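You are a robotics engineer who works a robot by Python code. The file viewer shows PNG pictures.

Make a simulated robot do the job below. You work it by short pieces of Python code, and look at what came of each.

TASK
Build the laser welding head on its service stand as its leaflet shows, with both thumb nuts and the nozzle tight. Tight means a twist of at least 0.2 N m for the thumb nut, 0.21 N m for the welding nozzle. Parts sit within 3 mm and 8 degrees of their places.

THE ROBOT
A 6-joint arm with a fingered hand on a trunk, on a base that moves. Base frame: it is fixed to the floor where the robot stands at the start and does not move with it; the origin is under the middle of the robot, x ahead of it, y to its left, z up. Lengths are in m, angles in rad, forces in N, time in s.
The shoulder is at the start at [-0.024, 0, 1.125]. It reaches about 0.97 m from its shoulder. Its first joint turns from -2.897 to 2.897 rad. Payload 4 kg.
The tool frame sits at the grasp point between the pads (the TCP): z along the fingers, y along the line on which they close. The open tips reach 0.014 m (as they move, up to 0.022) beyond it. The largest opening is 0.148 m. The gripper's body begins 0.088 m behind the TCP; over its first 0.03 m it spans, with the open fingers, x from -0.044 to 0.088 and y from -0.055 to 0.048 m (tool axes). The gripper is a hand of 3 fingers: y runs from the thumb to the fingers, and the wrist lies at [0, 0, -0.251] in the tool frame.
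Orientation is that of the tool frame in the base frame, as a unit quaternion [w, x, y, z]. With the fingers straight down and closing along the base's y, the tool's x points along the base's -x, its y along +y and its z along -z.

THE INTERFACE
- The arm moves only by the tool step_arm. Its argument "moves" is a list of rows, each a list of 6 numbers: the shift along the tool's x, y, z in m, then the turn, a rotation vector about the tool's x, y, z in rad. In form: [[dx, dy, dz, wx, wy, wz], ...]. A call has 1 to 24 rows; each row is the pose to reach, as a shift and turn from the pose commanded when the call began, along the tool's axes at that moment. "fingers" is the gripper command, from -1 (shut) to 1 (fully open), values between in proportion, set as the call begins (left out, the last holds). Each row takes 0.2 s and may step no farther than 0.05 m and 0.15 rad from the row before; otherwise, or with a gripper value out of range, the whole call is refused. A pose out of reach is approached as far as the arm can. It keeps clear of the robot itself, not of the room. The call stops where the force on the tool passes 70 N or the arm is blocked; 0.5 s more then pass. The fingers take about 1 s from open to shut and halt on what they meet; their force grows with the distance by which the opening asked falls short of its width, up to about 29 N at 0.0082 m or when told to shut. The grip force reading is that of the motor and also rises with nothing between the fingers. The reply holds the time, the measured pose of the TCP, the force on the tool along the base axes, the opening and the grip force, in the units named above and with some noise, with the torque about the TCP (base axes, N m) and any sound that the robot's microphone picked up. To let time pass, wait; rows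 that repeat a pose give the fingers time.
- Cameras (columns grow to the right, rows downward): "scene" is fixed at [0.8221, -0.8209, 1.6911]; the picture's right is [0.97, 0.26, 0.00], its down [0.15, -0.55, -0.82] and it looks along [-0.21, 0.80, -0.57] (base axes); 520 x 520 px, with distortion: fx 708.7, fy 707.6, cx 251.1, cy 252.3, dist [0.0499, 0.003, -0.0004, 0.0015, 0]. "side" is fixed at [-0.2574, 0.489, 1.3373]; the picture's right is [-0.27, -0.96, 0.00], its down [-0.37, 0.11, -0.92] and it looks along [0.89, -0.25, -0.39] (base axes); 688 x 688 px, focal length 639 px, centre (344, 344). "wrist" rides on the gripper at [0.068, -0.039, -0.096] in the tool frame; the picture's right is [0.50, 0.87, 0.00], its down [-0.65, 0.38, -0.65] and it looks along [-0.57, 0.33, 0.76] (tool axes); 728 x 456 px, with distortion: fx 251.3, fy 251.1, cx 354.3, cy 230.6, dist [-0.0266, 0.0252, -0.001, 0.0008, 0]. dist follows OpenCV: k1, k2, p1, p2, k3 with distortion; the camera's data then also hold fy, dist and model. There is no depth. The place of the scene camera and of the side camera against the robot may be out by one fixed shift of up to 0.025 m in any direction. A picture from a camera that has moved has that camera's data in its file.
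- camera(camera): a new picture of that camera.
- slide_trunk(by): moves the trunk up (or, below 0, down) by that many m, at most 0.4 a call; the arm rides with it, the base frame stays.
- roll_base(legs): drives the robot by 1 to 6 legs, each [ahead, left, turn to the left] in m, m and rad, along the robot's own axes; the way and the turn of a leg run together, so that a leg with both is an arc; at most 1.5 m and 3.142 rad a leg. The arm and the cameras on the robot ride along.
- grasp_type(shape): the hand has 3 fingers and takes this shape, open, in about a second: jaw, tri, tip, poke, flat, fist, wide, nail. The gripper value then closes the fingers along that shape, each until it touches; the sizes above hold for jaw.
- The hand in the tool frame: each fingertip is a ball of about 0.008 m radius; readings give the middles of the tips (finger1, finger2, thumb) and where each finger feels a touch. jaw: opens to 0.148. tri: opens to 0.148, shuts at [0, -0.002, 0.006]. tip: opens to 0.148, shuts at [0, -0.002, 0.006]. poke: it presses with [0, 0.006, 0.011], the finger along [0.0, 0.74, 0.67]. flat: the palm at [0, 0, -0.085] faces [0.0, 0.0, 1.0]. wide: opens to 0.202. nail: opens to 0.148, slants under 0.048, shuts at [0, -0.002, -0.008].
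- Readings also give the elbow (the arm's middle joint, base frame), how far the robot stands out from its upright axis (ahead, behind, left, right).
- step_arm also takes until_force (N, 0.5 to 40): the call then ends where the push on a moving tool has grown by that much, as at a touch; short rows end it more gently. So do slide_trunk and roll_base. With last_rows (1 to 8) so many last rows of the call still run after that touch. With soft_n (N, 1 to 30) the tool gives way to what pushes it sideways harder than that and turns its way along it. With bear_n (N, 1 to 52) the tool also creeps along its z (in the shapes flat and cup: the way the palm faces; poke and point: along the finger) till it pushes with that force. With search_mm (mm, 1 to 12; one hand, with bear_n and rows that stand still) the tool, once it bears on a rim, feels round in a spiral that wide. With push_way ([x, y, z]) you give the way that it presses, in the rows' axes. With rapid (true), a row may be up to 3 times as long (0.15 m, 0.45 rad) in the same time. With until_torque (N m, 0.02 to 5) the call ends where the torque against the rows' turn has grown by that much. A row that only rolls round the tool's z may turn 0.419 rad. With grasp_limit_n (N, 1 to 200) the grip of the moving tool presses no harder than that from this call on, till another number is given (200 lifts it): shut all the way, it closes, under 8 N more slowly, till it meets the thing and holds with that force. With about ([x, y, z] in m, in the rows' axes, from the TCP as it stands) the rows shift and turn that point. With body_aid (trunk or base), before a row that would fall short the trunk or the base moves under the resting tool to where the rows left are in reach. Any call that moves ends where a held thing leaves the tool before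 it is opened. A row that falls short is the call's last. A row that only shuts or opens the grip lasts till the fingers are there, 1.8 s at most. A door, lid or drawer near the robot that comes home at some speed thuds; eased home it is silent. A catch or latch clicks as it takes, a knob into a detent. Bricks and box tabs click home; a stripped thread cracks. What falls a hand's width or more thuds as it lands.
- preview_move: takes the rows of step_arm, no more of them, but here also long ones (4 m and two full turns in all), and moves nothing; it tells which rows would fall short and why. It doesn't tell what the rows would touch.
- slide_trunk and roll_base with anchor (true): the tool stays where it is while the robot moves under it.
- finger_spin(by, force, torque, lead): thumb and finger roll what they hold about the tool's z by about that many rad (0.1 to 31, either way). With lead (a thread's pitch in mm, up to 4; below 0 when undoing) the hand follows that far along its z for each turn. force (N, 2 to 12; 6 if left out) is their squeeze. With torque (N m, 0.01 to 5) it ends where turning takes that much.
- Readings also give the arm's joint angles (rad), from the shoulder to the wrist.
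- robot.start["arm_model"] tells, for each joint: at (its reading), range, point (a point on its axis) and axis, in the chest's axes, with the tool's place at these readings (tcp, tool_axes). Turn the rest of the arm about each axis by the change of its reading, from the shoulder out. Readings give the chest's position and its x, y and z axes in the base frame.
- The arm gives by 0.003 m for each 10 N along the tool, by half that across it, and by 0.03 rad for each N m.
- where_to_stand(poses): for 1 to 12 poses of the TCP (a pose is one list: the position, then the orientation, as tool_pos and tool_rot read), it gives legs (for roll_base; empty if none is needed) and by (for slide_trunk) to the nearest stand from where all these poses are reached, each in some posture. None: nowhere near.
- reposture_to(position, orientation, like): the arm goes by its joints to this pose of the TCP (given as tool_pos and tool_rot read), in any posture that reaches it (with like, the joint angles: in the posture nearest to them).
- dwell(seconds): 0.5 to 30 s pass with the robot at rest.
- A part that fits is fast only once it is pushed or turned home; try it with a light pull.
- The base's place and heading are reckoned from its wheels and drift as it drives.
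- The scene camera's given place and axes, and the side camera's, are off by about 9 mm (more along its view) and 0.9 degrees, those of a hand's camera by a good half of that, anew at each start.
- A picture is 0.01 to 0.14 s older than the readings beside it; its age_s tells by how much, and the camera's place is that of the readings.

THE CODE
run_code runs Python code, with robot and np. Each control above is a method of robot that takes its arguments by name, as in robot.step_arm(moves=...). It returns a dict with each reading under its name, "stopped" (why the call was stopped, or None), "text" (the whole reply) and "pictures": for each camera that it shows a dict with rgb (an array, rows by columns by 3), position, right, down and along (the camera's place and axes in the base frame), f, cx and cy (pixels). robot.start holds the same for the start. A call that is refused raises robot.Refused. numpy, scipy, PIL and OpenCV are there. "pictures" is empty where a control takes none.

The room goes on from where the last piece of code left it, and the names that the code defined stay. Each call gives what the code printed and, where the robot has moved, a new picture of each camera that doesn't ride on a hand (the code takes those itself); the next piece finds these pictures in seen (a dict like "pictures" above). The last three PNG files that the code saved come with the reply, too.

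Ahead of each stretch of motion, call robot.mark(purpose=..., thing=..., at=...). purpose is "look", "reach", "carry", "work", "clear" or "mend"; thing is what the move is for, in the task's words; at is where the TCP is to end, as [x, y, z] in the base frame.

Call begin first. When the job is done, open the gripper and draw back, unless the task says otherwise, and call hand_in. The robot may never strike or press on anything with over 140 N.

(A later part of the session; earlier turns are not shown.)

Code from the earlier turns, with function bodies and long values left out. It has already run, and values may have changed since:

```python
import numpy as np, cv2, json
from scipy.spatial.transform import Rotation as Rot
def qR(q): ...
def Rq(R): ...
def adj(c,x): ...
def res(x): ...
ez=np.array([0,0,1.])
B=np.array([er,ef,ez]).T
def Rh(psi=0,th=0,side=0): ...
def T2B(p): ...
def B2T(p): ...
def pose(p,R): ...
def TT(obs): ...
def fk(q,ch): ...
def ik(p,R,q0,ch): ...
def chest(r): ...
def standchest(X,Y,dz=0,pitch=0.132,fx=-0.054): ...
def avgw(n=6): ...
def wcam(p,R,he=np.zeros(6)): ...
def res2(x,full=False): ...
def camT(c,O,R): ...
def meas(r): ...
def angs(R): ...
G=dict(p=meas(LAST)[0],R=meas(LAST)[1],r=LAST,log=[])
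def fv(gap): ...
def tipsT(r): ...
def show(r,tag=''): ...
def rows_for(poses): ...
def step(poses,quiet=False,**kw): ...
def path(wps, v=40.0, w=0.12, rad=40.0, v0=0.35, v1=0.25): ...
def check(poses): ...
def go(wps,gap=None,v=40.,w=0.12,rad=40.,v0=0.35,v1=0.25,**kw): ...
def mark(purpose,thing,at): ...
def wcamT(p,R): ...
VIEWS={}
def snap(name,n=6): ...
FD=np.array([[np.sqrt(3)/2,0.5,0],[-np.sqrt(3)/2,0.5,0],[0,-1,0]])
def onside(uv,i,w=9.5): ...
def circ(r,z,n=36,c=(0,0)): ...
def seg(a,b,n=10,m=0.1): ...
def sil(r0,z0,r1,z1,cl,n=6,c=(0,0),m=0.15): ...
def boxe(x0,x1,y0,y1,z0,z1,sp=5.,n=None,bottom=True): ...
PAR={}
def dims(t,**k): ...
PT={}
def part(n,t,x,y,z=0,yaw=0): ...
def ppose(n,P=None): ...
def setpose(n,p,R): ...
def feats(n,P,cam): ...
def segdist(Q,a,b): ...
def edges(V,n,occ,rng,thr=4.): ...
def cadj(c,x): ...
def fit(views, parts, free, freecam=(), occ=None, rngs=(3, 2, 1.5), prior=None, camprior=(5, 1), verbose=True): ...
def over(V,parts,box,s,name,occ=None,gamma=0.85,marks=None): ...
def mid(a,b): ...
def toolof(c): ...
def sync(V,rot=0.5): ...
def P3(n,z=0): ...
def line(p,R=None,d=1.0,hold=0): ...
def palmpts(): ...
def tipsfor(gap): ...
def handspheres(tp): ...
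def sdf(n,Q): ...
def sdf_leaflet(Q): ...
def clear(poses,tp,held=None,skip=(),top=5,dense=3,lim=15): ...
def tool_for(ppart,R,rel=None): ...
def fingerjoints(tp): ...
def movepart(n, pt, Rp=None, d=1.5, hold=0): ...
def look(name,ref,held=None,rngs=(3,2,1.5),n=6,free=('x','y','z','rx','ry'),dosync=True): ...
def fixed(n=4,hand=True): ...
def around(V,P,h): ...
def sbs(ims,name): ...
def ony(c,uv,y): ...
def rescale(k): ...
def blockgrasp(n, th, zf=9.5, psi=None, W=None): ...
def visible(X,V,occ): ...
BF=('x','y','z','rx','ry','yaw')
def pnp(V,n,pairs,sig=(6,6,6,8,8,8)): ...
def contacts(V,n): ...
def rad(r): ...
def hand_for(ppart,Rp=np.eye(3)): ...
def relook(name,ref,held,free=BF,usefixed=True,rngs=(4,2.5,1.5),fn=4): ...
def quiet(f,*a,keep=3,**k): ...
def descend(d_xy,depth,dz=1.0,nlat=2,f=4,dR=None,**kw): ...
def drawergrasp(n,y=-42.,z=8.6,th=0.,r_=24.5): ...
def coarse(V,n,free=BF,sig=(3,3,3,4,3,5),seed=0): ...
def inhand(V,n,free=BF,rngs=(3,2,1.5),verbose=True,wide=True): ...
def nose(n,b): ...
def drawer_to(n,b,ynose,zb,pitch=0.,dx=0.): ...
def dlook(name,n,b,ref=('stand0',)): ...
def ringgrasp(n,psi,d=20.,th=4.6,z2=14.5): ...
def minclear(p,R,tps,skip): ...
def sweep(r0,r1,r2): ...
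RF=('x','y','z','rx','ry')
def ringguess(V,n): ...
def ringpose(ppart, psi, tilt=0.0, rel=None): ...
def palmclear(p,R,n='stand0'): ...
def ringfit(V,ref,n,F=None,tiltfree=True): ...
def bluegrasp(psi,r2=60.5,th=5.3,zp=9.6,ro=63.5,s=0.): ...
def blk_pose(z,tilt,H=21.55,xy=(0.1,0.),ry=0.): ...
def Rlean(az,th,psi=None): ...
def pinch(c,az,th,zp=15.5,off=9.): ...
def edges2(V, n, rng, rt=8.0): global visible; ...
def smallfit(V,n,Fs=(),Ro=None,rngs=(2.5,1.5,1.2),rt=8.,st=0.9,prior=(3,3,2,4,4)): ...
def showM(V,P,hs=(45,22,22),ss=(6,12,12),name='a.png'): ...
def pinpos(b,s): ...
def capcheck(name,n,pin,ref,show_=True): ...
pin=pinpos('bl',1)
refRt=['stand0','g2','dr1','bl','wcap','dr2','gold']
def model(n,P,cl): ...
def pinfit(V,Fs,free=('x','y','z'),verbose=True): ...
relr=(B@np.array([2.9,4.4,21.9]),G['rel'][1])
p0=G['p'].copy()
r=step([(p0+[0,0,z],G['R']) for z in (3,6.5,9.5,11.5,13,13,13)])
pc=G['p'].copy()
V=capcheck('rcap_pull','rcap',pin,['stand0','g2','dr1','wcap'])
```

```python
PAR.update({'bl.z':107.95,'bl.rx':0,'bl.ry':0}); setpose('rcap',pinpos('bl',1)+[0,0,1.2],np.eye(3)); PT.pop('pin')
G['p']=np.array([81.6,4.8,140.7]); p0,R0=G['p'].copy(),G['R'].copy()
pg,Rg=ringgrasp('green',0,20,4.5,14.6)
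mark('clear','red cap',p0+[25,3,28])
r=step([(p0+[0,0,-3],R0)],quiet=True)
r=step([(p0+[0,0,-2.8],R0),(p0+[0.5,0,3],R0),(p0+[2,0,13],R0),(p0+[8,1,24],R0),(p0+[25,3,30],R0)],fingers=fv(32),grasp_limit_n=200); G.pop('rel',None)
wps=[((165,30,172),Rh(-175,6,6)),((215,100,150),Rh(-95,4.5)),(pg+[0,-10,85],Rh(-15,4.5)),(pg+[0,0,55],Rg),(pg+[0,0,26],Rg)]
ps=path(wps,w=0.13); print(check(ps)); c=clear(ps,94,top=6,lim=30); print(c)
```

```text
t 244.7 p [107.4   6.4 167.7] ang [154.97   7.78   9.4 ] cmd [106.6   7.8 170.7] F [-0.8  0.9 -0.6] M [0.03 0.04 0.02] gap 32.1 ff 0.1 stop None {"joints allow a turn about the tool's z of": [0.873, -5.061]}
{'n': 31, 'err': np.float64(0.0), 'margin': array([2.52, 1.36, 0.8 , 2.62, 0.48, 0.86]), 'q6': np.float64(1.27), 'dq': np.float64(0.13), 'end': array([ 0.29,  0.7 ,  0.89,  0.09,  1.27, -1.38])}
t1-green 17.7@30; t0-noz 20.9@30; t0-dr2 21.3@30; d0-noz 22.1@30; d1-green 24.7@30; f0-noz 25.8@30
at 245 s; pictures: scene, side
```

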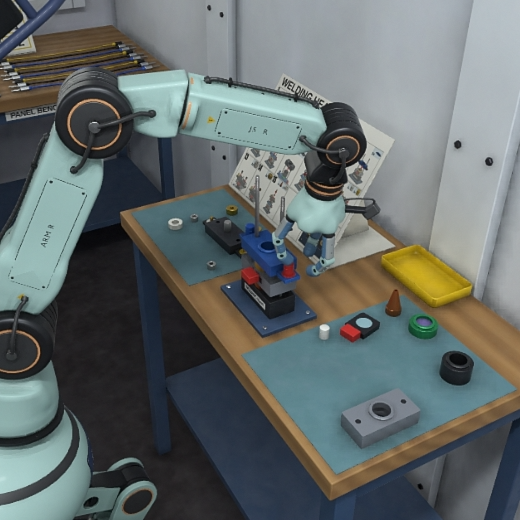

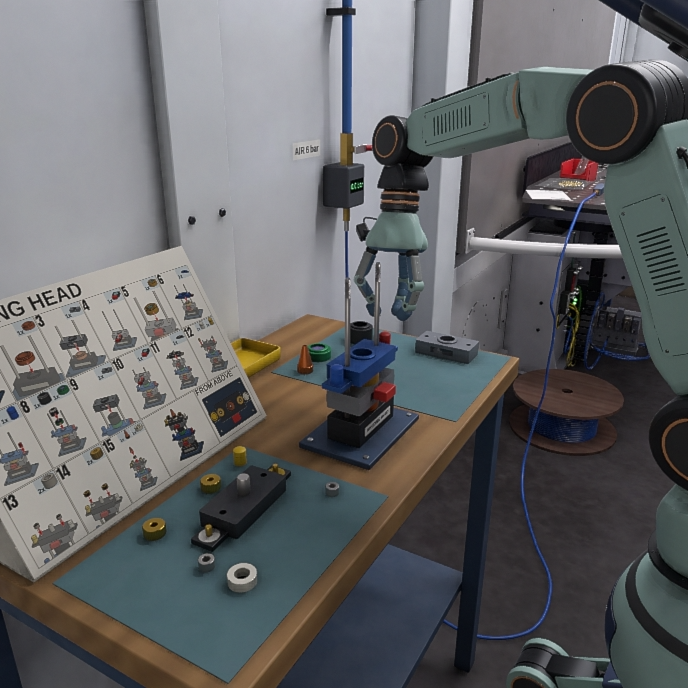

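```python
mark('reach','green lens ring',pg)
r=go(wps,gap=94,w=0.13)
refG=['green','noz','black','dr2','wcap','g1']
V=look('green_h',refG)
G['F']=fixed(6)
fit([(F,['bl','bcap','rcap']) for F in G['F']],None,['bl.'+a for a in BF]+['rcap.x','rcap.y','rcap.z','bcap.x','bcap.y','bcap.z'],rngs=(2,1.5,1.2)); print(P3('rcap')-pinpos('bl',1),P3('bcap')-pinpos('bl',-1))
over(V,refG,(0,0,728,456),1.6,'a.png')
sbs([over(F,['bl','bcap','rcap'],around(F,(0,0,110),60),5,None) for F in G['F']],'b.png')
for p,R,rr in G['log']:
    if 95<rr['t']<135: print(rr['t'],p.round(1),angs(R),rr['finger_gap'],rr['finger_force'],rad(rr),[t is not None for t in rr.get('touch',[])])
```

```text
t 251.8 p [208.  188.9  40.7] ang [-0.51  4.49 -0.07] cmd [207.4 190.6  42.5] F [0.1 0.3 0.6] M [-0.02  0.02  0.  ] gap 93.7 ff 0.1 stop None {"joints allow a turn about the tool's z of": [4.363, -1.571]}
green_h meas [208.  188.9  40.7] [-0.51  4.49 -0.07] from cam [208.  188.7  39.8] [-0.46  4.46 -0.22] cmd [207.4 190.6  42.5] [-0.   4.5 -0. ]
n 211 med 0.27 
  cam 0 [ 0.04 -1.19  0.93 -0.38 -0.17  0.15] [0.26 0.22 0.18 0.11 0.08 0.04]
vision [207.75 188.13  42.05] [-0.16  4.11  0.08] minus meas [-0.28 -0.74  1.33] minus cmd [ 0.33 -2.49 -0.49]
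n 515 med 0.14 bl.x=-0.10(0.24) bl.y=0.15(0.18) bl.z=107.98(0.13) bl.rx=-0.15(0.33) bl.ry=-0.10(0.16) bl.yaw=-0.35(0.21) rcap.x=72.19(0.33) rcap.y=-0.44(0.25) rcap.z=116.38(0.24) bcap.x=-71.89(0.33) bcap.y=0.78(0.24) bcap.z=116.45(0.25)
[ 0.3451 -0.1757  0.9873] [0.1814 0.1717 1.3123]
95.9 [ -0.6 -72.7  88.9] [-180.     -4.69   -0.54] 0.0402 0.1 [[28.7, -0.3, 6.2], [22.6, -1.0, 3.7], [26.7, -0.2, 5.0]] []
97.0 [  19.7 -121.2  105.7] [-174.72   -2.69   -0.09] 0.0414 0.1 [[28.7, -0.3, 6.2], [28.5, -0.8, 5.9], [27.7, -0.3, 5.2]] []
100.2 [327.5 106.4  64.4] [-83.    4.6  -0. ] 0.0938 0.0 [[54.4, -0.7, 5.7], [55.6, -0.3, 6.0], [55.6, -0.1, 5.9]] []
101.7 [327.5 106.4  16.9] [-83.    4.5  -0. ] 0.0939 0.0 [[54.4, -0.7, 5.7], [55.6, -0.3, 6.0], [55.6, -0.1, 5.9]] []
106.3 [326.  106.6  16.6] [-83.09   4.55   0.02] 0.0416 10.2 [[24.6, -0.4, 1.4], [51.9, -1.5, 5.7], [13.4, 0.0, 4.9]] [False, True, True]
109.1 [325.5 106.6  27.7] [-83.08   4.63   0.03] 0.0397 13.9 [[19.2, -0.9, 0.4], [51.2, -0.3, 6.6], [12.7, 0.3, 4.8]] [False, True, True]
113.0 [  0.3 -24.9 116. ] [-7.93  5.91 -1.49] 0.0393 14.2 [[19.2, -0.9, 0.4], [51.2, -0.3, 6.6], [12.7, 0.3, 4.8]] [False, True, True]
114.1 [  1.1 -22.8 112.2] [-7.97  5.82 -1.58] 0.0393 13.9 [[19.2, -0.9, 0.4], [51.2, -0.3, 6.6], [12.7, 0.3, 4.8]] [False, True, True]
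116.3 [  0.9 -20.9 107.4] [-8.1   5.96 -1.59] 0.0398 14.1 [[19.2, -0.9, 0.4], [51.2, -0.3, 6.6], [11.9, -0.2, 4.2]] [False, True, True]
118.7 [  0.5 -22.3 102. ] [-8.03  5.95 -1.6 ] 0.0399 13.5 [[18.5, 0.7, 0.1], [51.2, -0.3, 6.6], [11.4, -0.8, 4.3]] [True, True, True]
119.6 [  1.2 -22.2 105.3] [-7.95  5.99 -1.59] 0.0741 0.0 [[36.1, 0.3, 5.2], [67.2, -1.2, 6.6], [38.6, 0.4, 6.0]] []
122.6 [  98.6 -122.1  145.7] [-74.24   0.85  -0.44] 0.109 0.1 [[60.1, -1.0, 6.0], [62.3, -1.1, 5.8], [60.2, 0.4, 5.4]] []
127.9 [269.9  75.4  62.4] [97.3  5.4  0. ] 0.109 0.2 [[60.1, -1.0, 6.0], [62.3, -1.1, 5.8], [60.2, 0.4, 5.4]] []
129.4 [271.9  75.6  18.8] [97.6  5.4 -0. ] 0.109 0.0 [[60.1, -1.0, 6.0], [62.3, -1.1, 5.8], [60.2, 0.4, 5.4]] []
130.5 [272.1  76.6  18.8] [97.7  5.  -0. ] 0.109 0.0 [[60.8, 0.7, 5.8], [62.3, -1.1, 5.8], [60.2, 0.4, 5.4]] [True, True, False]
at 252 s; pictures: scene, side, a.png, b.png
```

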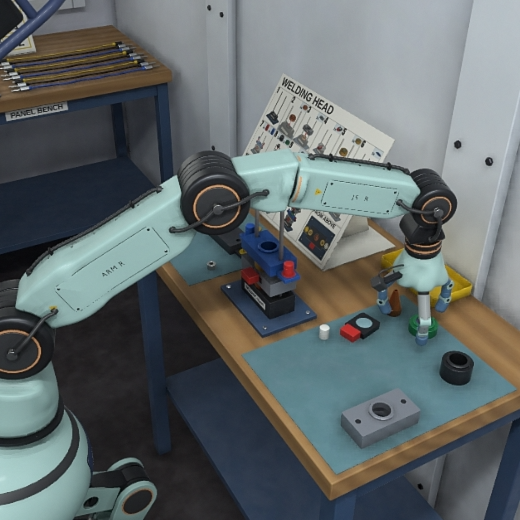

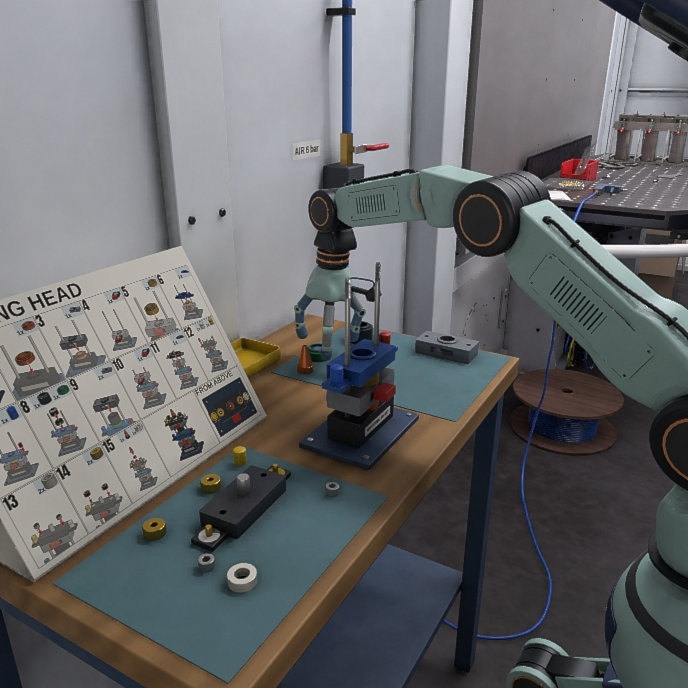

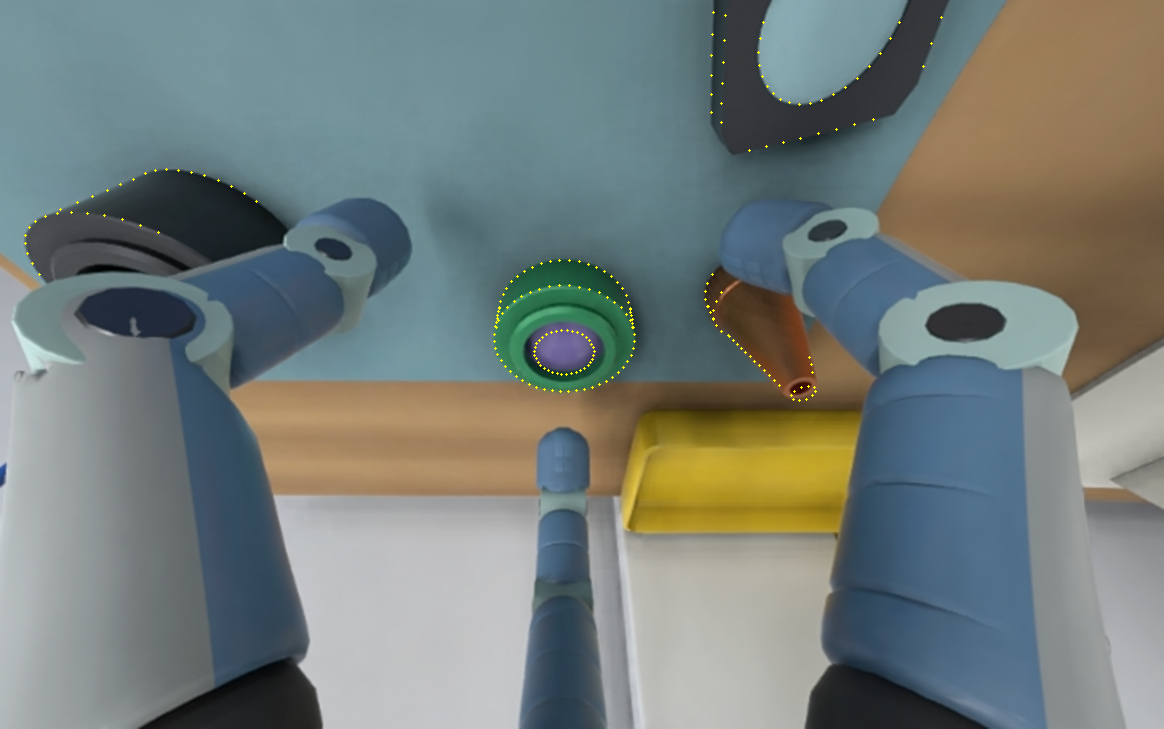

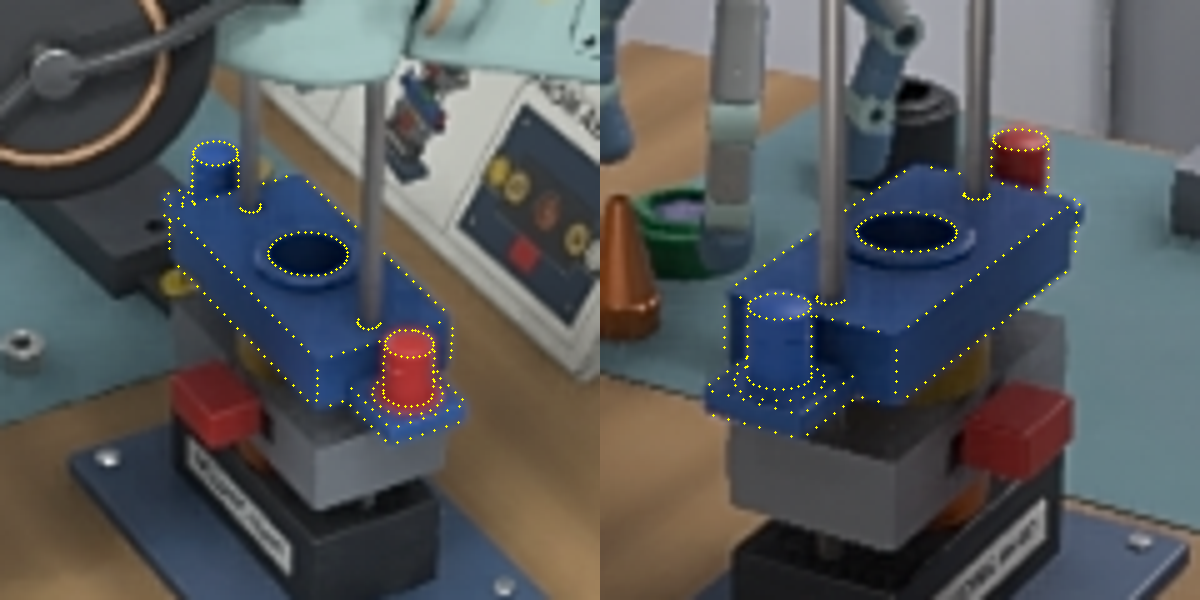

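```python
PAR['green.Ri']=14.6
fit([(V,['green'])],None,['green.x','green.y','green.Ri'],rngs=(2,1.5,1.2))
pg,Rg=ringgrasp('green',0,20,4.1,14.3)
d=pg-G['p']; print(d); d[1]-=1.8
p0=G['p'].copy()
ps=[(p0+[d[0]*a,d[1]*a,d[2]*b],Rg) for a,b in ((0.5,0.15),(1,0.4),(1,0.65),(1,0.85),(1,0.95),(1,1))]
r=step(ps,until_force=3)
V=look('green_g',refG)
contacts(V,'green'); print(pg-G['p'])
```

```text
n 116 med 0.19 green.x=207.34(0.07) green.y=211.25(0.08) green.Ri=14.82(0.08)
[ -0.4035   2.6957 -25.4472]
 t 253.3 p [209.8 189.5  16. ] ang [ 0.08  4.5  -0.04] cmd [207.3 189.   16.6] F [-0.   0.3  1.2] M [-0.01 -0.01 -0.02] gap 93.7 ff 0.0 stop None {"joints allow a turn about the tool's z of": [4.363, -1.571]}
green_g meas [209.8 189.5  16. ] [ 0.08  4.5  -0.04] from cam [209.8 189.   16.5] [ 0.01  4.54 -0.11] cmd [207.3 189.   16.6] [-0.   4.1  0. ]
n 193 med 0.17 
  cam 0 [ 0.    0.15  1.26 -0.33 -0.29  0.23] [0.19 0.16 0.12 0.08 0.07 0.04]
vision [208.44 188.77  17.3 ] [0.27 4.05 0.24] minus meas [-1.35 -0.75  1.27] minus cmd [ 1.1  -0.25  0.7 ]
tips in part [[-46.5, -49.7, 9.0], [0.9, 32.5, 14.6], [49.5, -49.2, 10.3]] touch []
[-1.0988  2.0502 -0.6961]
at 253 s; pictures: scene, side
```

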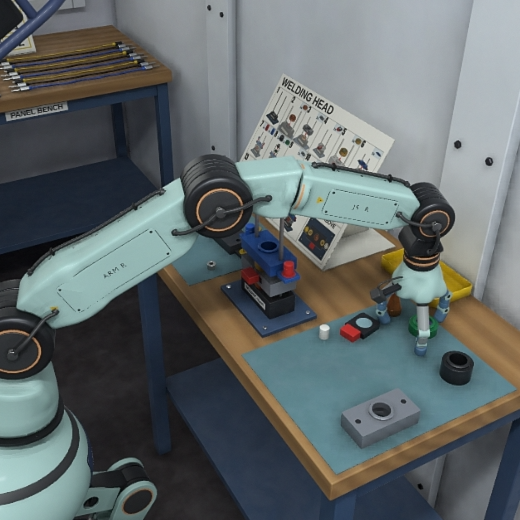

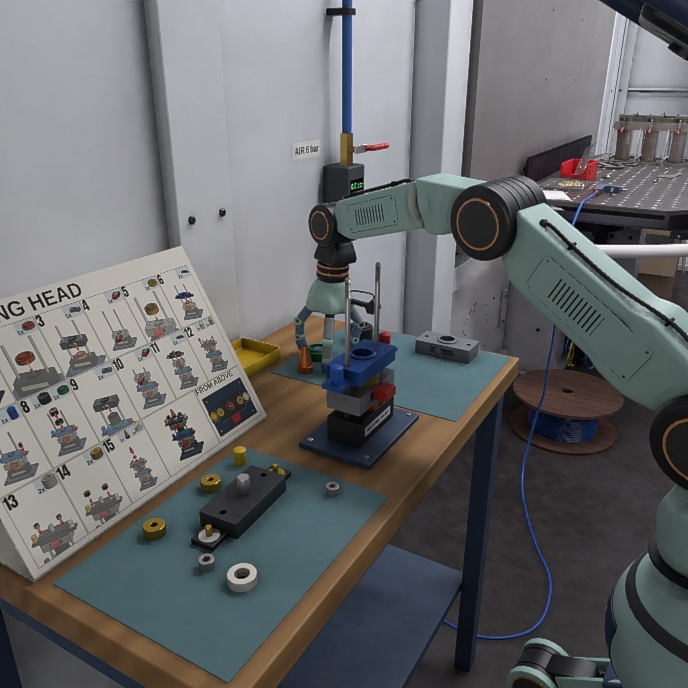

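```python
p0=G['p'].copy()
r=step([(p0+[-0.4,0.3,-0.3],G['R'])]*14,fingers=-1,grasp_limit_n=10); print(rad(r))
V=look('green_c',['noz','black','dr2','wcap','g1'])
fit([(V,['green'])],None,['green.'+a for a in RF],rngs=(4,2.5,1.5,1.2)); contacts(V,'green')
over(V,refG,(250,130,470,330),4,'a.png')
```

```text
t 259.1 p [207.2 188.4  13.9] ang [ 0.08  4.5  -0.04] cmd [208.  189.1  17. ] F [ 0.4 -0.3 -0.1] M [-0.05  0.01  0.  ] gap 34.9 ff 9.8 stop None {'mean force': [0.05, -0.12, 0.08], 'touch': [[0.0058, 0.0051, 0.005], [-0.041, 0.0222, 0.0045], [-0.0039, -0.0098, 0.0049]], "joints allow a turn about the tool's z of": [4.363, -1.571]}
[[12.4, 0.3, 5.2], [51.3, -0.6, 6.4], [15.1, 0.1, 5.2]]
green_c meas [207.2 188.4  13.9] [ 0.08  4.5  -0.04] from cam [206.9 188.5  14.3] [ 0.06  4.56 -0.18] cmd [208.  189.1  17. ] [0.15 4.21 0.09]
n 68 med 0.16 
  cam 0 [ 0.03 -0.26  1.16 -0.06  0.2   0.26] [0.31 0.37 0.17 0.22 0.11 0.05]
vision [207.02 188.48  16.93] [ 0.35  4.36 -0.24] minus meas [-0.17  0.05  3.01] minus cmd [-1.02 -0.59 -0.06]
n 71 med 0.09 green.x=207.60(0.11) green.y=211.01(0.45) green.z=2.08(0.31) green.rx=-0.78(0.34) green.ry=1.93(0.35)
tips in part [[-11.8, -28.2, 8.5], [-2.0, 28.9, 12.7], [12.2, -29.8, 9.0]] touch [[-8.2, -24.8, 9.1], [-0.1, 24.1, 14.2], [9.5, -23.7, 9.8]]
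at 259 s; pictures: scene, side, a.png
```

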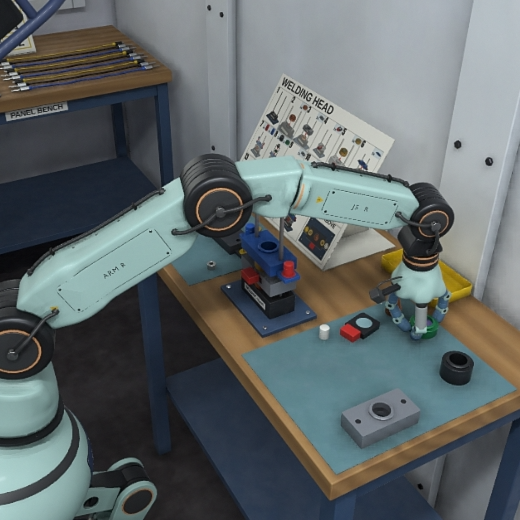

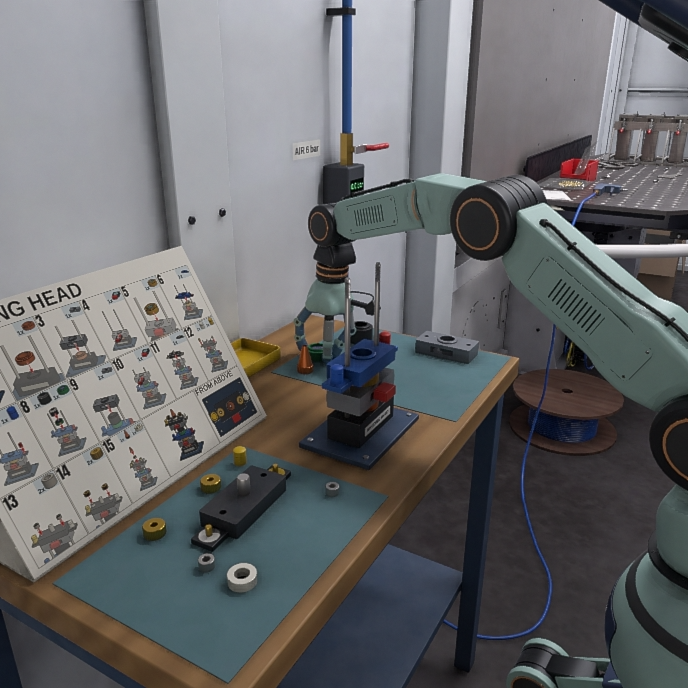

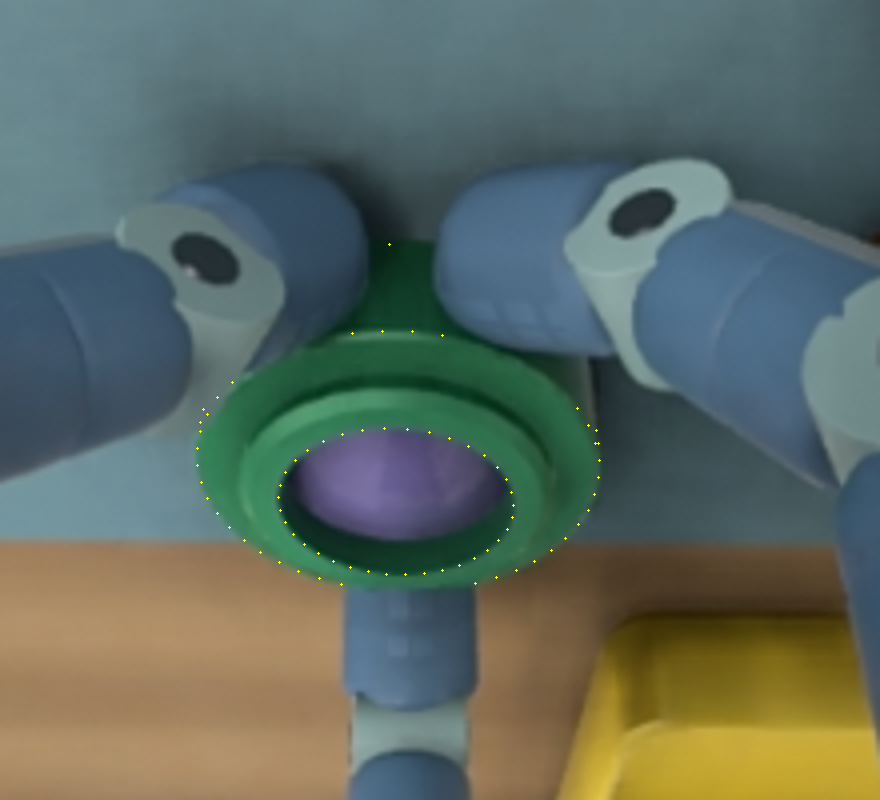

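```python
p,R=toolof(V['cam']); pp,Rp=ppose('green'); G['rel']=(R.T@(pp-p),R.T@Rp)
cG=np.array([PAR['bl.x'],PAR['bl.y'],PAR['bl.z']+PAR['blue.H']]); print(cG)
mark('carry','green lens ring',ringpose(cG,0,2)[0])
p0=G['p'].copy()
r=step([(p0+[0,0,z],G['R']) for z in (2,8,18,32,44,50)],fingers=-1,grasp_limit_n=12); print(rad(r))
V=look('green_l',['noz','black','dr2','wcap','g1'],'green'); G['F']=fixed(5); ringfit(V,['noz','black','dr2'],'green'); contacts(V,'green')
tp_=np.array(G['r']['fingertips'])*1000
for psi in (-8,0,8):
  for t in (0,1,2,3):
    p,R=ringpose(cG,psi,t); print(psi,t,angs(R),palmclear(p,R),clear([(p+[0,0,10],R),(p,R)],tp_,top=3,skip=('green',)))
```

```text
[ -0.1027   0.1482 129.5281]
 t 260.7 p [208.4 190.6  65.1] ang [ 0.08  4.5  -0.04] cmd [207.  188.5  66.9] F [-0.5 -0.6 -0.6] M [-0.03  0.01  0.  ] gap 35.0 ff 12.0 stop None {'touch': [[0.0053, 0.0056, 0.0051], [-0.0404, 0.0243, 0.0056], [-0.003, -0.0103, 0.005]], "joints allow a turn about the tool's z of": [4.363, -1.571]}
[[12.4, 0.3, 5.2], [52.0, -0.7, 6.0], [13.8, -0.2, 4.2]]
green_l meas [208.4 190.6  65.1] [ 0.08  4.5  -0.04] from cam [208.5 190.4  65.7] [-0.07  4.54 -0.07] cmd [207.  188.5  66.9] [ 0.22  4.39 -0.14]
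n 165 med 0.23 
  cam 0 [-0.3   1.12  1.01 -0.33 -0.03  0.23] [0.4  0.37 0.21 0.15 0.11 0.04]
score 0.93 n 71 med 0.11 green.x=207.43(0.10) green.y=212.94(0.41) green.z=51.84(0.28) green.rx=-1.00(0.32) green.ry=0.58(0.32)
in hand (right,fwd,along) [ 0.54 21.87 16.68] lean fwd 5.14 side 0.53 yaw -0.42
vision [207.03 189.92  66.9 ] [ 0.3   4.14 -0.05] minus meas [-1.34 -0.71  1.77] minus cmd [ 0.01  1.44 -0.04]
n 335 med 0.21 green.x=207.52(0.16) green.y=212.32(0.25) green.z=52.40(0.20) green.rx=-1.15(0.34) green.ry=0.69(0.32) ring.Ro=25.85(0.06) green.Ri=14.72(0.08)
  cam 0 [ 0.36  0.4   0.17 -0.14  0.09  0.07] [0.35 0.34 0.2  0.14 0.1  0.04]
vision [207.16 190.11  66.88] [ 0.37  4.   -0.14] minus meas [-1.2  -0.53  1.75] minus cmd [ 0.14  1.63 -0.06]
tips in part [[-11.3, -28.0, 8.2], [-1.6, 29.8, 12.7], [11.7, -28.7, 9.4]] touch [[-7.9, -23.9, 8.7], [-1.7, 24.9, 12.7], [10.0, -24.5, 8.9]]
-8 0 [-8.    5.15  0.56] -3.6 palm-stand0 -3.6@0; t0-bl 0.2@1; t2-bl 1.5@1
-8 1 [-8.01  6.15  0.56] -2.5 palm-stand0 -2.5@0; t0-bl -0.3@1; t2-bl 1.0@1
-8 2 [-8.02  7.15  0.56] -1.6 palm-stand0 -1.6@0; t0-bl -0.8@1; t2-bl 0.6@1
-8 3 [-8.03  8.15  0.56] -0.2 t0-bl -1.3@1; palm-stand0 -0.2@0; t2-bl 0.1@1
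0 0 [0.   5.15 0.56] 0.4 t0-bl 0.2@1; palm-stand0 0.4@0; t2-bl 1.3@1
0 1 [-0.01  6.15  0.56] 1.7 t0-bl -0.3@1; t2-bl 0.8@1; palm-stand0 1.7@0
0 2 [-0.02  7.15  0.56] 3.2 t0-bl -0.8@1; t2-bl 0.3@1; palm-stand0 3.2@0
0 3 [-0.03  8.15  0.56] 4.7 t0-bl -1.3@1; t2-bl -0.2@1; d0-bl 4.3@1
8 0 [8.   5.15 0.56] -0.6 palm-stand0 -0.6@0; t0-bl 0.2@1; t2-bl 1.3@1
8 1 [7.99 6.15 0.56] 0.0 t0-bl -0.2@1; palm-stand0 0.0@0; t2-bl 0.8@1
8 2 [7.98 7.15 0.56] 1.2 t0-bl -0.7@1; t2-bl 0.3@1; palm-stand0 1.2@0
8 3 [7.97 8.15 0.56] 2.2 t0-bl -1.1@1; t2-bl -0.3@1; palm-stand0 2.2@0
at 261 s; pictures: scene, side
```

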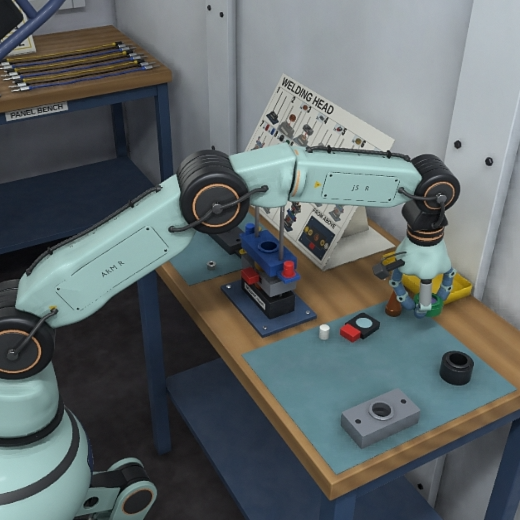

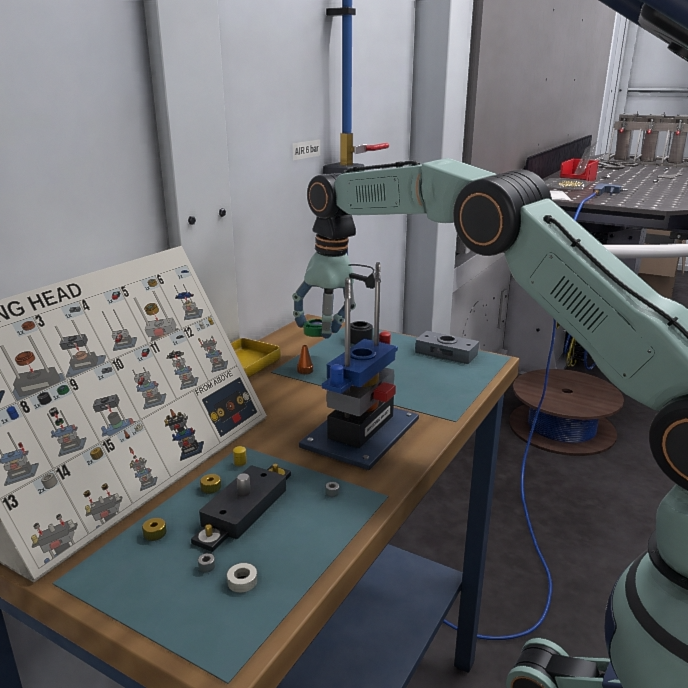

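```python
pS,RS=ringpose(cG,2,2.2); print(palmclear(pS,RS))
pH=pS+[0,-1,8.5]
wps=[((200,110,135),RS),((150,-95,178),RS),((10,-115,176),RS),(pH+[0,-35,6],RS),(pH,RS)]
ps=path(wps); print(check(ps)); c=clear(ps,tp_,held='green',top=6,lim=30); print(c)
r=go(wps,v=38)
refS2=['stand0','g2','dr1','bl','bcap','rcap','wcap','bush2']
V=look('green_hov',refS2,'green'); G['F']=fixed(5); ringfit(V,refS2,'green'); print(P3('green')-cG,palmclear(G['p'],G['R']))
over(V,refS2+['green'],(0,0,728,456),1.6,'a.png')
sbs([over(F,['bl','green'],around(F,(0,0,140),45),6.5,None) for F in G['F']],'b.png')
```

```text
4.7
{'n': 17, 'err': np.float64(0.0), 'margin': array([2.45, 1.11, 0.5 , 2.71, 0.68, 1.43]), 'q6': np.float64(1.04), 'dq': np.float64(0.15), 'end': array([-0.08, -0.12,  1.88, -0.03,  1.04, -1.02])}
palm-stand0 5.3@16; HELD-bl 7.0@15; t0-bl 7.7@16; t2-bl 8.7@16; t1-bl 11.8@15; d0-bl 13.3@16
 t 264.5 p [  1.  -23.8 148.3] ang [1.83 7.58 0.55] cmd [  0.  -23.9 151.2] F [-0.3 -0.5 -0.8] M [-0.03  0.03  0.03] gap 34.8 ff 12.3 stop None {'touch': [[0.0053, 0.0056, 0.005], [-0.0418, 0.0251, 0.0051], [-0.0029, -0.0098, 0.0056]], "joints allow a turn about the tool's z of": [4.014, -1.92]}
green_hov meas [  1.  -23.8 148.3] [1.83 7.58 0.55] from cam [ -0.2 -23.9 147.9] [1.79 7.61 0.55] cmd [  0.  -23.9 151.2] [1.98 7.35 0.56]
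n 410 med 0.24 
  cam 0 [-0.51 -0.11  0.46 -0.08 -0.16  0.13] [0.1  0.12 0.12 0.04 0.02 0.03]
score 0.89 n 74 med 0.12 green.x=-0.57(0.11) green.y=0.29(0.46) green.z=136.89(0.28) green.rx=2.68(0.34) green.ry=-0.58(0.34)
in hand (right,fwd,along) [ 0.42 22.44 16.44] lean fwd 4.77 side 0.03 yaw -0.45
vision [ -0.32 -24.09 150.29] [2.01 7.42 0.71] minus meas [-1.27 -0.34  1.97] minus cmd [-0.33 -0.22 -0.89]
n 585 med 0.23 green.x=-0.60(0.11) green.y=0.45(0.23) green.z=136.68(0.15) green.rx=2.81(0.33) green.ry=-0.53(0.31) ring.Ro=26.02(0.11) green.Ri=14.79(0.08)
  cam 0 [-0.    0.03 -0.11  0.    0.    0.  ] [0.1  0.12 0.11 0.04 0.02 0.03]
vision [ -0.33 -24.06 150.19] [2.01 7.42 0.71] minus meas [-1.28 -0.31  1.86] minus cmd [-0.34 -0.19 -1.  ]
[-0.4953  0.3045  7.1538] 5.5
at 264 s; pictures: scene, side, a.png, b.png
```

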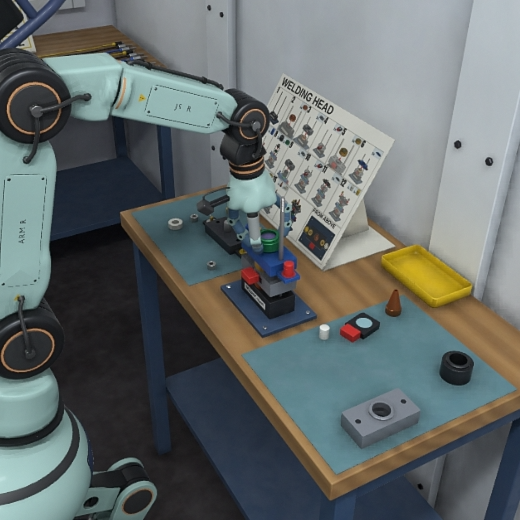

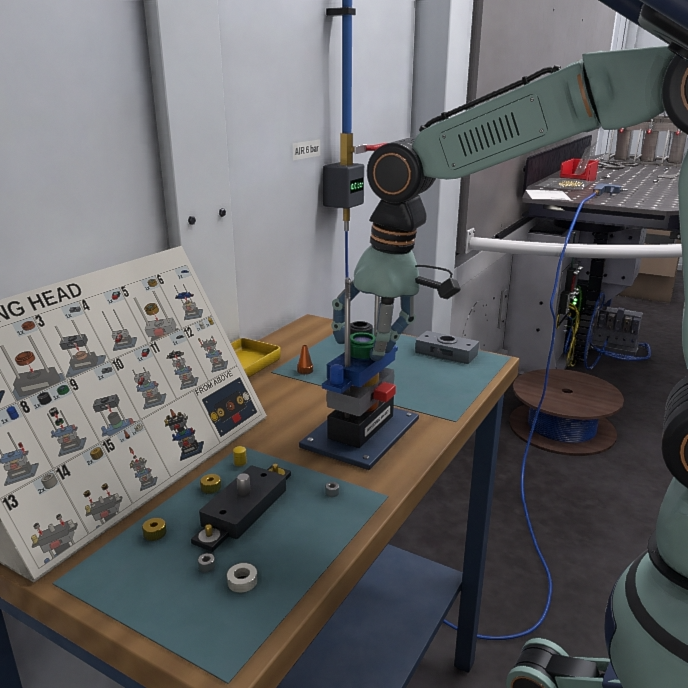

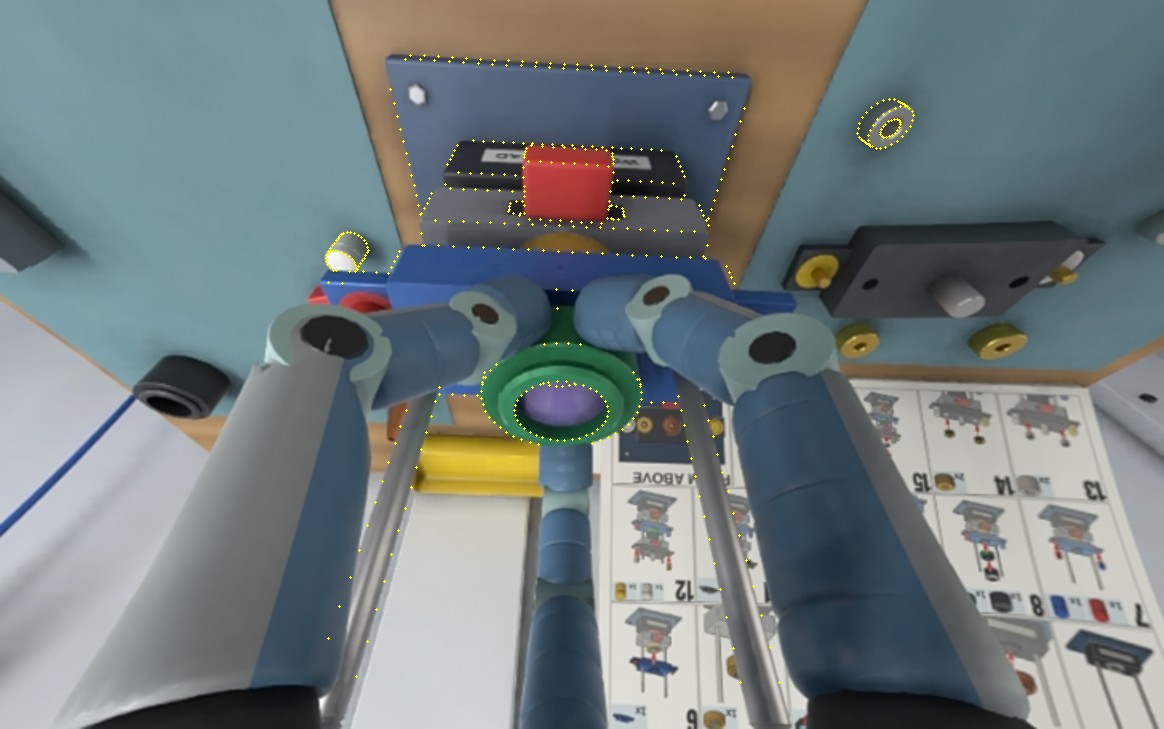

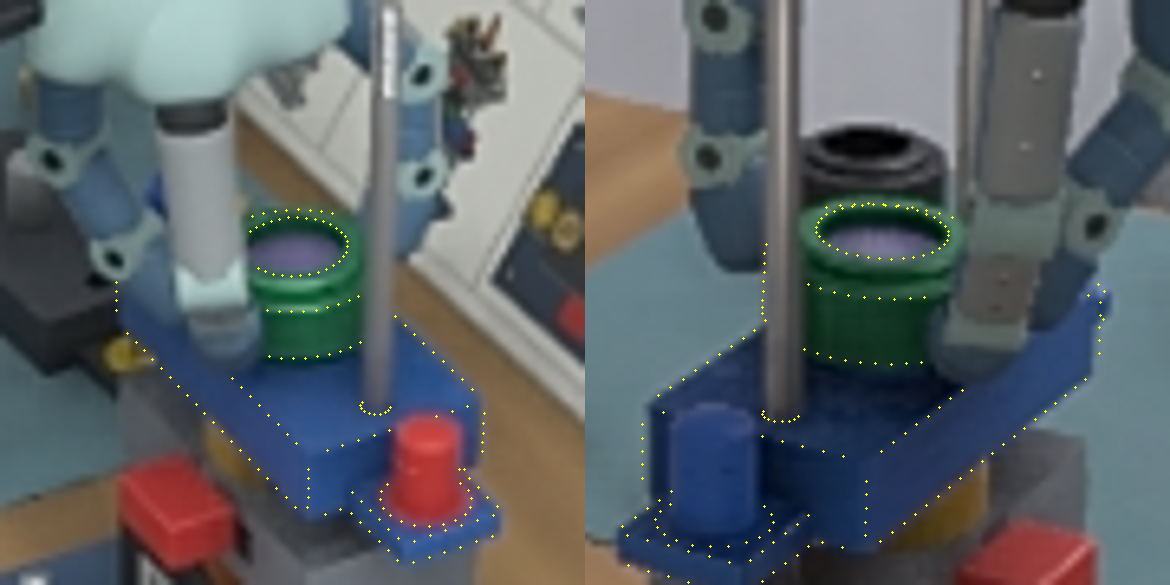

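```python
r=descend((0.4,-0.2),9.5,dz=1.1,f=7,dR=Rot.from_euler('x',-0.6,degrees=True).as_matrix())
pc=G['p'].copy()
V=look('green_s',refS2,'green'); G['F']=fixed(5); ringfit(V,refS2,'green'); print(P3('green')-cG,palmclear(G['p'],G['R']))
sbs([over(F,['bl','green'],around(F,(0,0,140),45),6.5,None) for F in G['F']],'b.png')
```

```text
t 267.3 p [  1.4 -22.8 141.9] ang [1.71 7.08 0.44] cmd [  1.4 -22.8 141.9] F [-0.4  0.3  2.1] M [-0.05  0.01 -0.04] gap 34.6 ff 12.0 stop stopped in row 11: the force on the tool changed by as much as was asked; the commanded pose now lies on the row's line, as far along as the tool got {'touch': [[0.0044, 0.0071, 0.0056], [-0.0404, 0.0246, 0.0052], [-0.0035, -0.0081, 0.0046]], "joints allow a turn about the tool's z of": [4.014, -1.92], 'stopped in row 11': "the force on the tool changed by as much as was asked; the commanded pose now lies on the row's line, as far along as the tool got"}
green_s meas [  1.4 -22.8 141.9] [1.71 7.08 0.44] from cam [  0.5 -23.9 142.4] [1.77 7.17 0.33] cmd [  1.4 -22.8 141.9] [1.71 7.08 0.44]
n 386 med 0.27 
  cam 0 [-1.06 -0.75  2.51 -0.1  -0.03  0.19] [0.14 0.18 0.12 0.05 0.03 0.03]
score 0.89 n 72 med 0.13 green.x=-0.53(0.11) green.y=1.14(0.52) green.z=131.05(0.31) green.rx=1.94(0.36) green.ry=-0.08(0.34)
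in hand (right,fwd,along) [ 0.23 23.26 16.31] lean fwd 5.08 side 0.28 yaw -0.46
vision [ -0.03 -23.93 144.4 ] [1.92 7.01 0.43] minus meas [-1.47 -1.1   2.47] minus cmd [-1.47 -1.1   2.47]
n 582 med 0.24 green.x=-0.67(0.11) green.y=1.05(0.24) green.z=131.13(0.15) green.rx=2.09(0.35) green.ry=0.06(0.30) ring.Ro=26.01(0.11) green.Ri=14.83(0.09)
  cam 0 [-0.09 -0.33  0.01  0.08  0.01  0.  ] [0.09 0.12 0.11 0.04 0.02 0.03]
vision [ -0.13 -24.14 144.51] [1.92 7.09 0.43] minus meas [-1.57 -1.31  2.59] minus cmd [-1.57 -1.31  2.59]
[-0.5711  0.9008  1.6009] 5.2
at 267 s; pictures: scene, side, b.png
```

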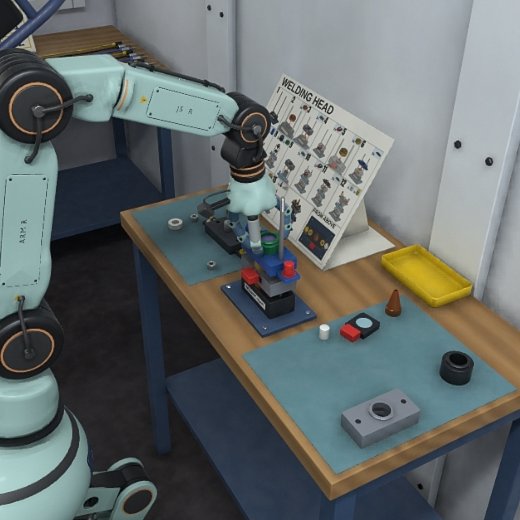

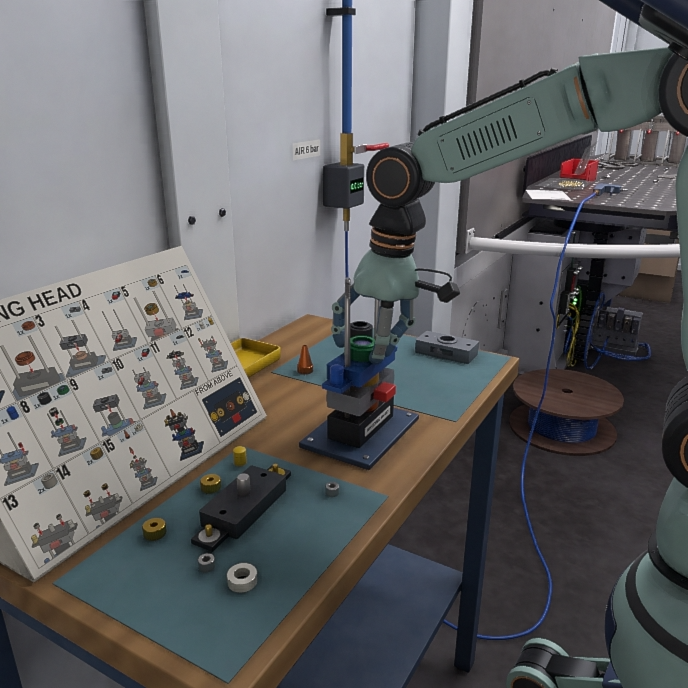

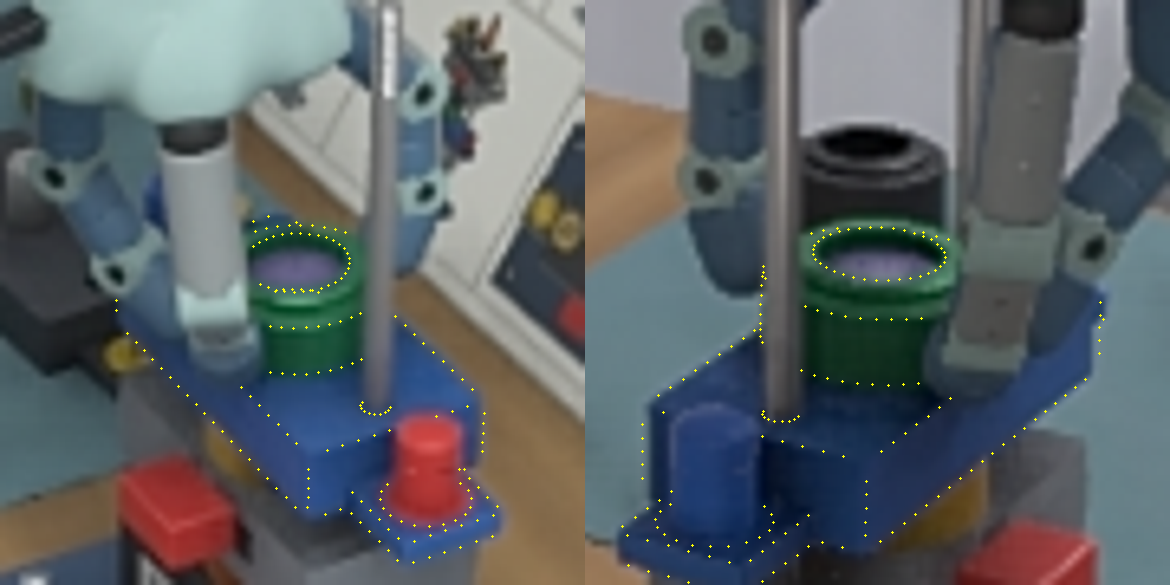

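```python
setpose('green',cG+[0,0,0.3],np.eye(3))
cB=cG+[0,0,PAR['green.h']+0.3]
def cgrasp(c,psi,z,th=0.):
    R=Rh(psi,th); return np.asarray(c,float)+[0,0,z]-R@ez*6,R
for psi in (-10,0,10):
    p,R=cgrasp(cB,psi,25); print(psi,palmclear(p,R),clear([(p,R)]*2,50,top=4,skip=('black',)),'|',clear([(p,R)]*2,76,top=4,skip=('black',)))
    p,R=cgrasp(P3('black'),psi,25); print('  pick',clear([(p,R)]*2,76,top=3))
p0,R0=G['p'].copy(),G['R'].copy()
ps1=[(p0,R0),(p0+[0,-0.3,1.5],R0),(p0+[0,-1,8],R0),(p0+[0,-2.5,18],R0),(p0+[0,-8,27],R0),(p0+[0,-24,31],R0),(p0+[0,-50,31],R0),(p0+[3,-75,30],R0),(p0+[14,-92,29],R0)]
tpo=FD*np.array([36,67,38])[:,None]+ez*6
print(clear(ps1,tpo,top=5)); print(clear(ps1[3:],76,top=5))
```

```text
-10 5.2 f0-stand0 0.6@0; d0-stand0 1.6@0; palm-stand0 5.2@0; t0-stand0 5.4@0 | f0-stand0 0.6@0; d0-stand0 3.4@0; t0-stand0 3.7@0; palm-stand0 5.2@0
  pick t0-black 11.6@0; t2-black 11.6@0; t1-black 11.6@0
0 5.2 palm-stand0 5.2@0; f0-stand0 7.9@0; f2-stand0 7.9@0; d0-stand0 8.5@0 | palm-stand0 5.2@0; f0-stand0 7.9@0; f2-stand0 8.0@0; d0-stand0 11.0@0
  pick t1-black 11.6@0; t0-black 11.6@0; t2-black 11.6@0
10 5.2 f2-stand0 0.6@0; d2-stand0 1.6@0; palm-stand0 5.2@0; t2-stand0 5.6@0 | f2-stand0 0.7@0; d2-stand0 3.4@0; t2-stand0 3.7@0; palm-stand0 5.2@0
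  pick t0-black 11.6@0; t2-black 11.6@0; t1-black 11.6@0
palm-stand0 5.2@0; t2-bl 6.8@0; t0-bl 7.9@0; t1-green 8.8@1; d1-green 9.1@0
t1-green 3.8@0; palm-stand0 7.1@0; d1-green 11.2@0
at 267 s; pictures: none, as the robot has not moved
```

```python
mark('clear','green lens ring',ps1[-1][0])
r=step(ps1,fingers=fv(78),grasp_limit_n=200); G.pop('rel',None); print(rad(r))
assert not r['stopped']
pg,Rg=cgrasp(P3('black'),0,25.5)
mark('reach','black spacer',pg)
wps=[((130,-112,170),Rh(0,4)),((300,120,120),Rg),(pg+[0,-4,62],Rg),(pg+[0,0,45],Rg),(pg+[0,0,26],Rg)]
ps=path(wps); print(clear(ps,78,top=4,lim=30))
r=go(wps)
refK=['noz','black','dr2','wcap','g1']
V=look('black_h',refK)
fit([(V,['black'])],None,['black.x','black.y'],rngs=(2,1.5,1.2))
G['F']=fixed(6)
fit([(F,['bl','green']) for F in G['F']],None,['green.'+a for a in RF],rngs=(2,1.5,1.2)); print(P3('green')-cG)
over(V,refK,(0,0,728,456),1.6,'a.png')
sbs([over(F,['bl','green'],around(F,(0,0,140),45),6.5,None) for F in G['F']],'b.png')
```

```text
t 271.2 p [  14.2 -116.4  171.7] ang [1.83 7.19 0.68] cmd [  13.9 -116.1  173.5] F [ 0.8 -0.1 -0.4] M [-0.01 -0.   -0.02] gap 75.6 ff 0.0 stop None {"joints allow a turn about the tool's z of": [4.014, -1.92]}
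[[47.5, -0.3, 6.2], [42.6, -0.6, 5.7], [46.6, -0.6, 5.9]]
t1-black 20.7@15; t0-black 20.7@15; t2-black 20.7@15; d0-black 27.5@15
Traceback (most recent call last):
  File "code147", line 8, in <module>
    r=go(wps)
  File "code14", line 51, in go
    assert c['err']<0.002 and c['margin'].min()>0.05 and c['dq']<0.4,c
           ^^^^^^^^^^^^^^^^^^^^^^^^^^^^^^^^^^^^^^^^^^^^^^^^^^^^^^^^^
AssertionError: {'n': 16, 'err': np.float64(0.0168), 'margin': array([2.39, 1.09, 0.18, 2.74, 0.23, 1.45]), 'q6': np.float64(1.09), 'dq': np.float64(0.56), 'end': array([ 0.45,  0.96,  0.35,  0.09,  1.62, -1.52])}
at 271 s; pictures: scene, side
```

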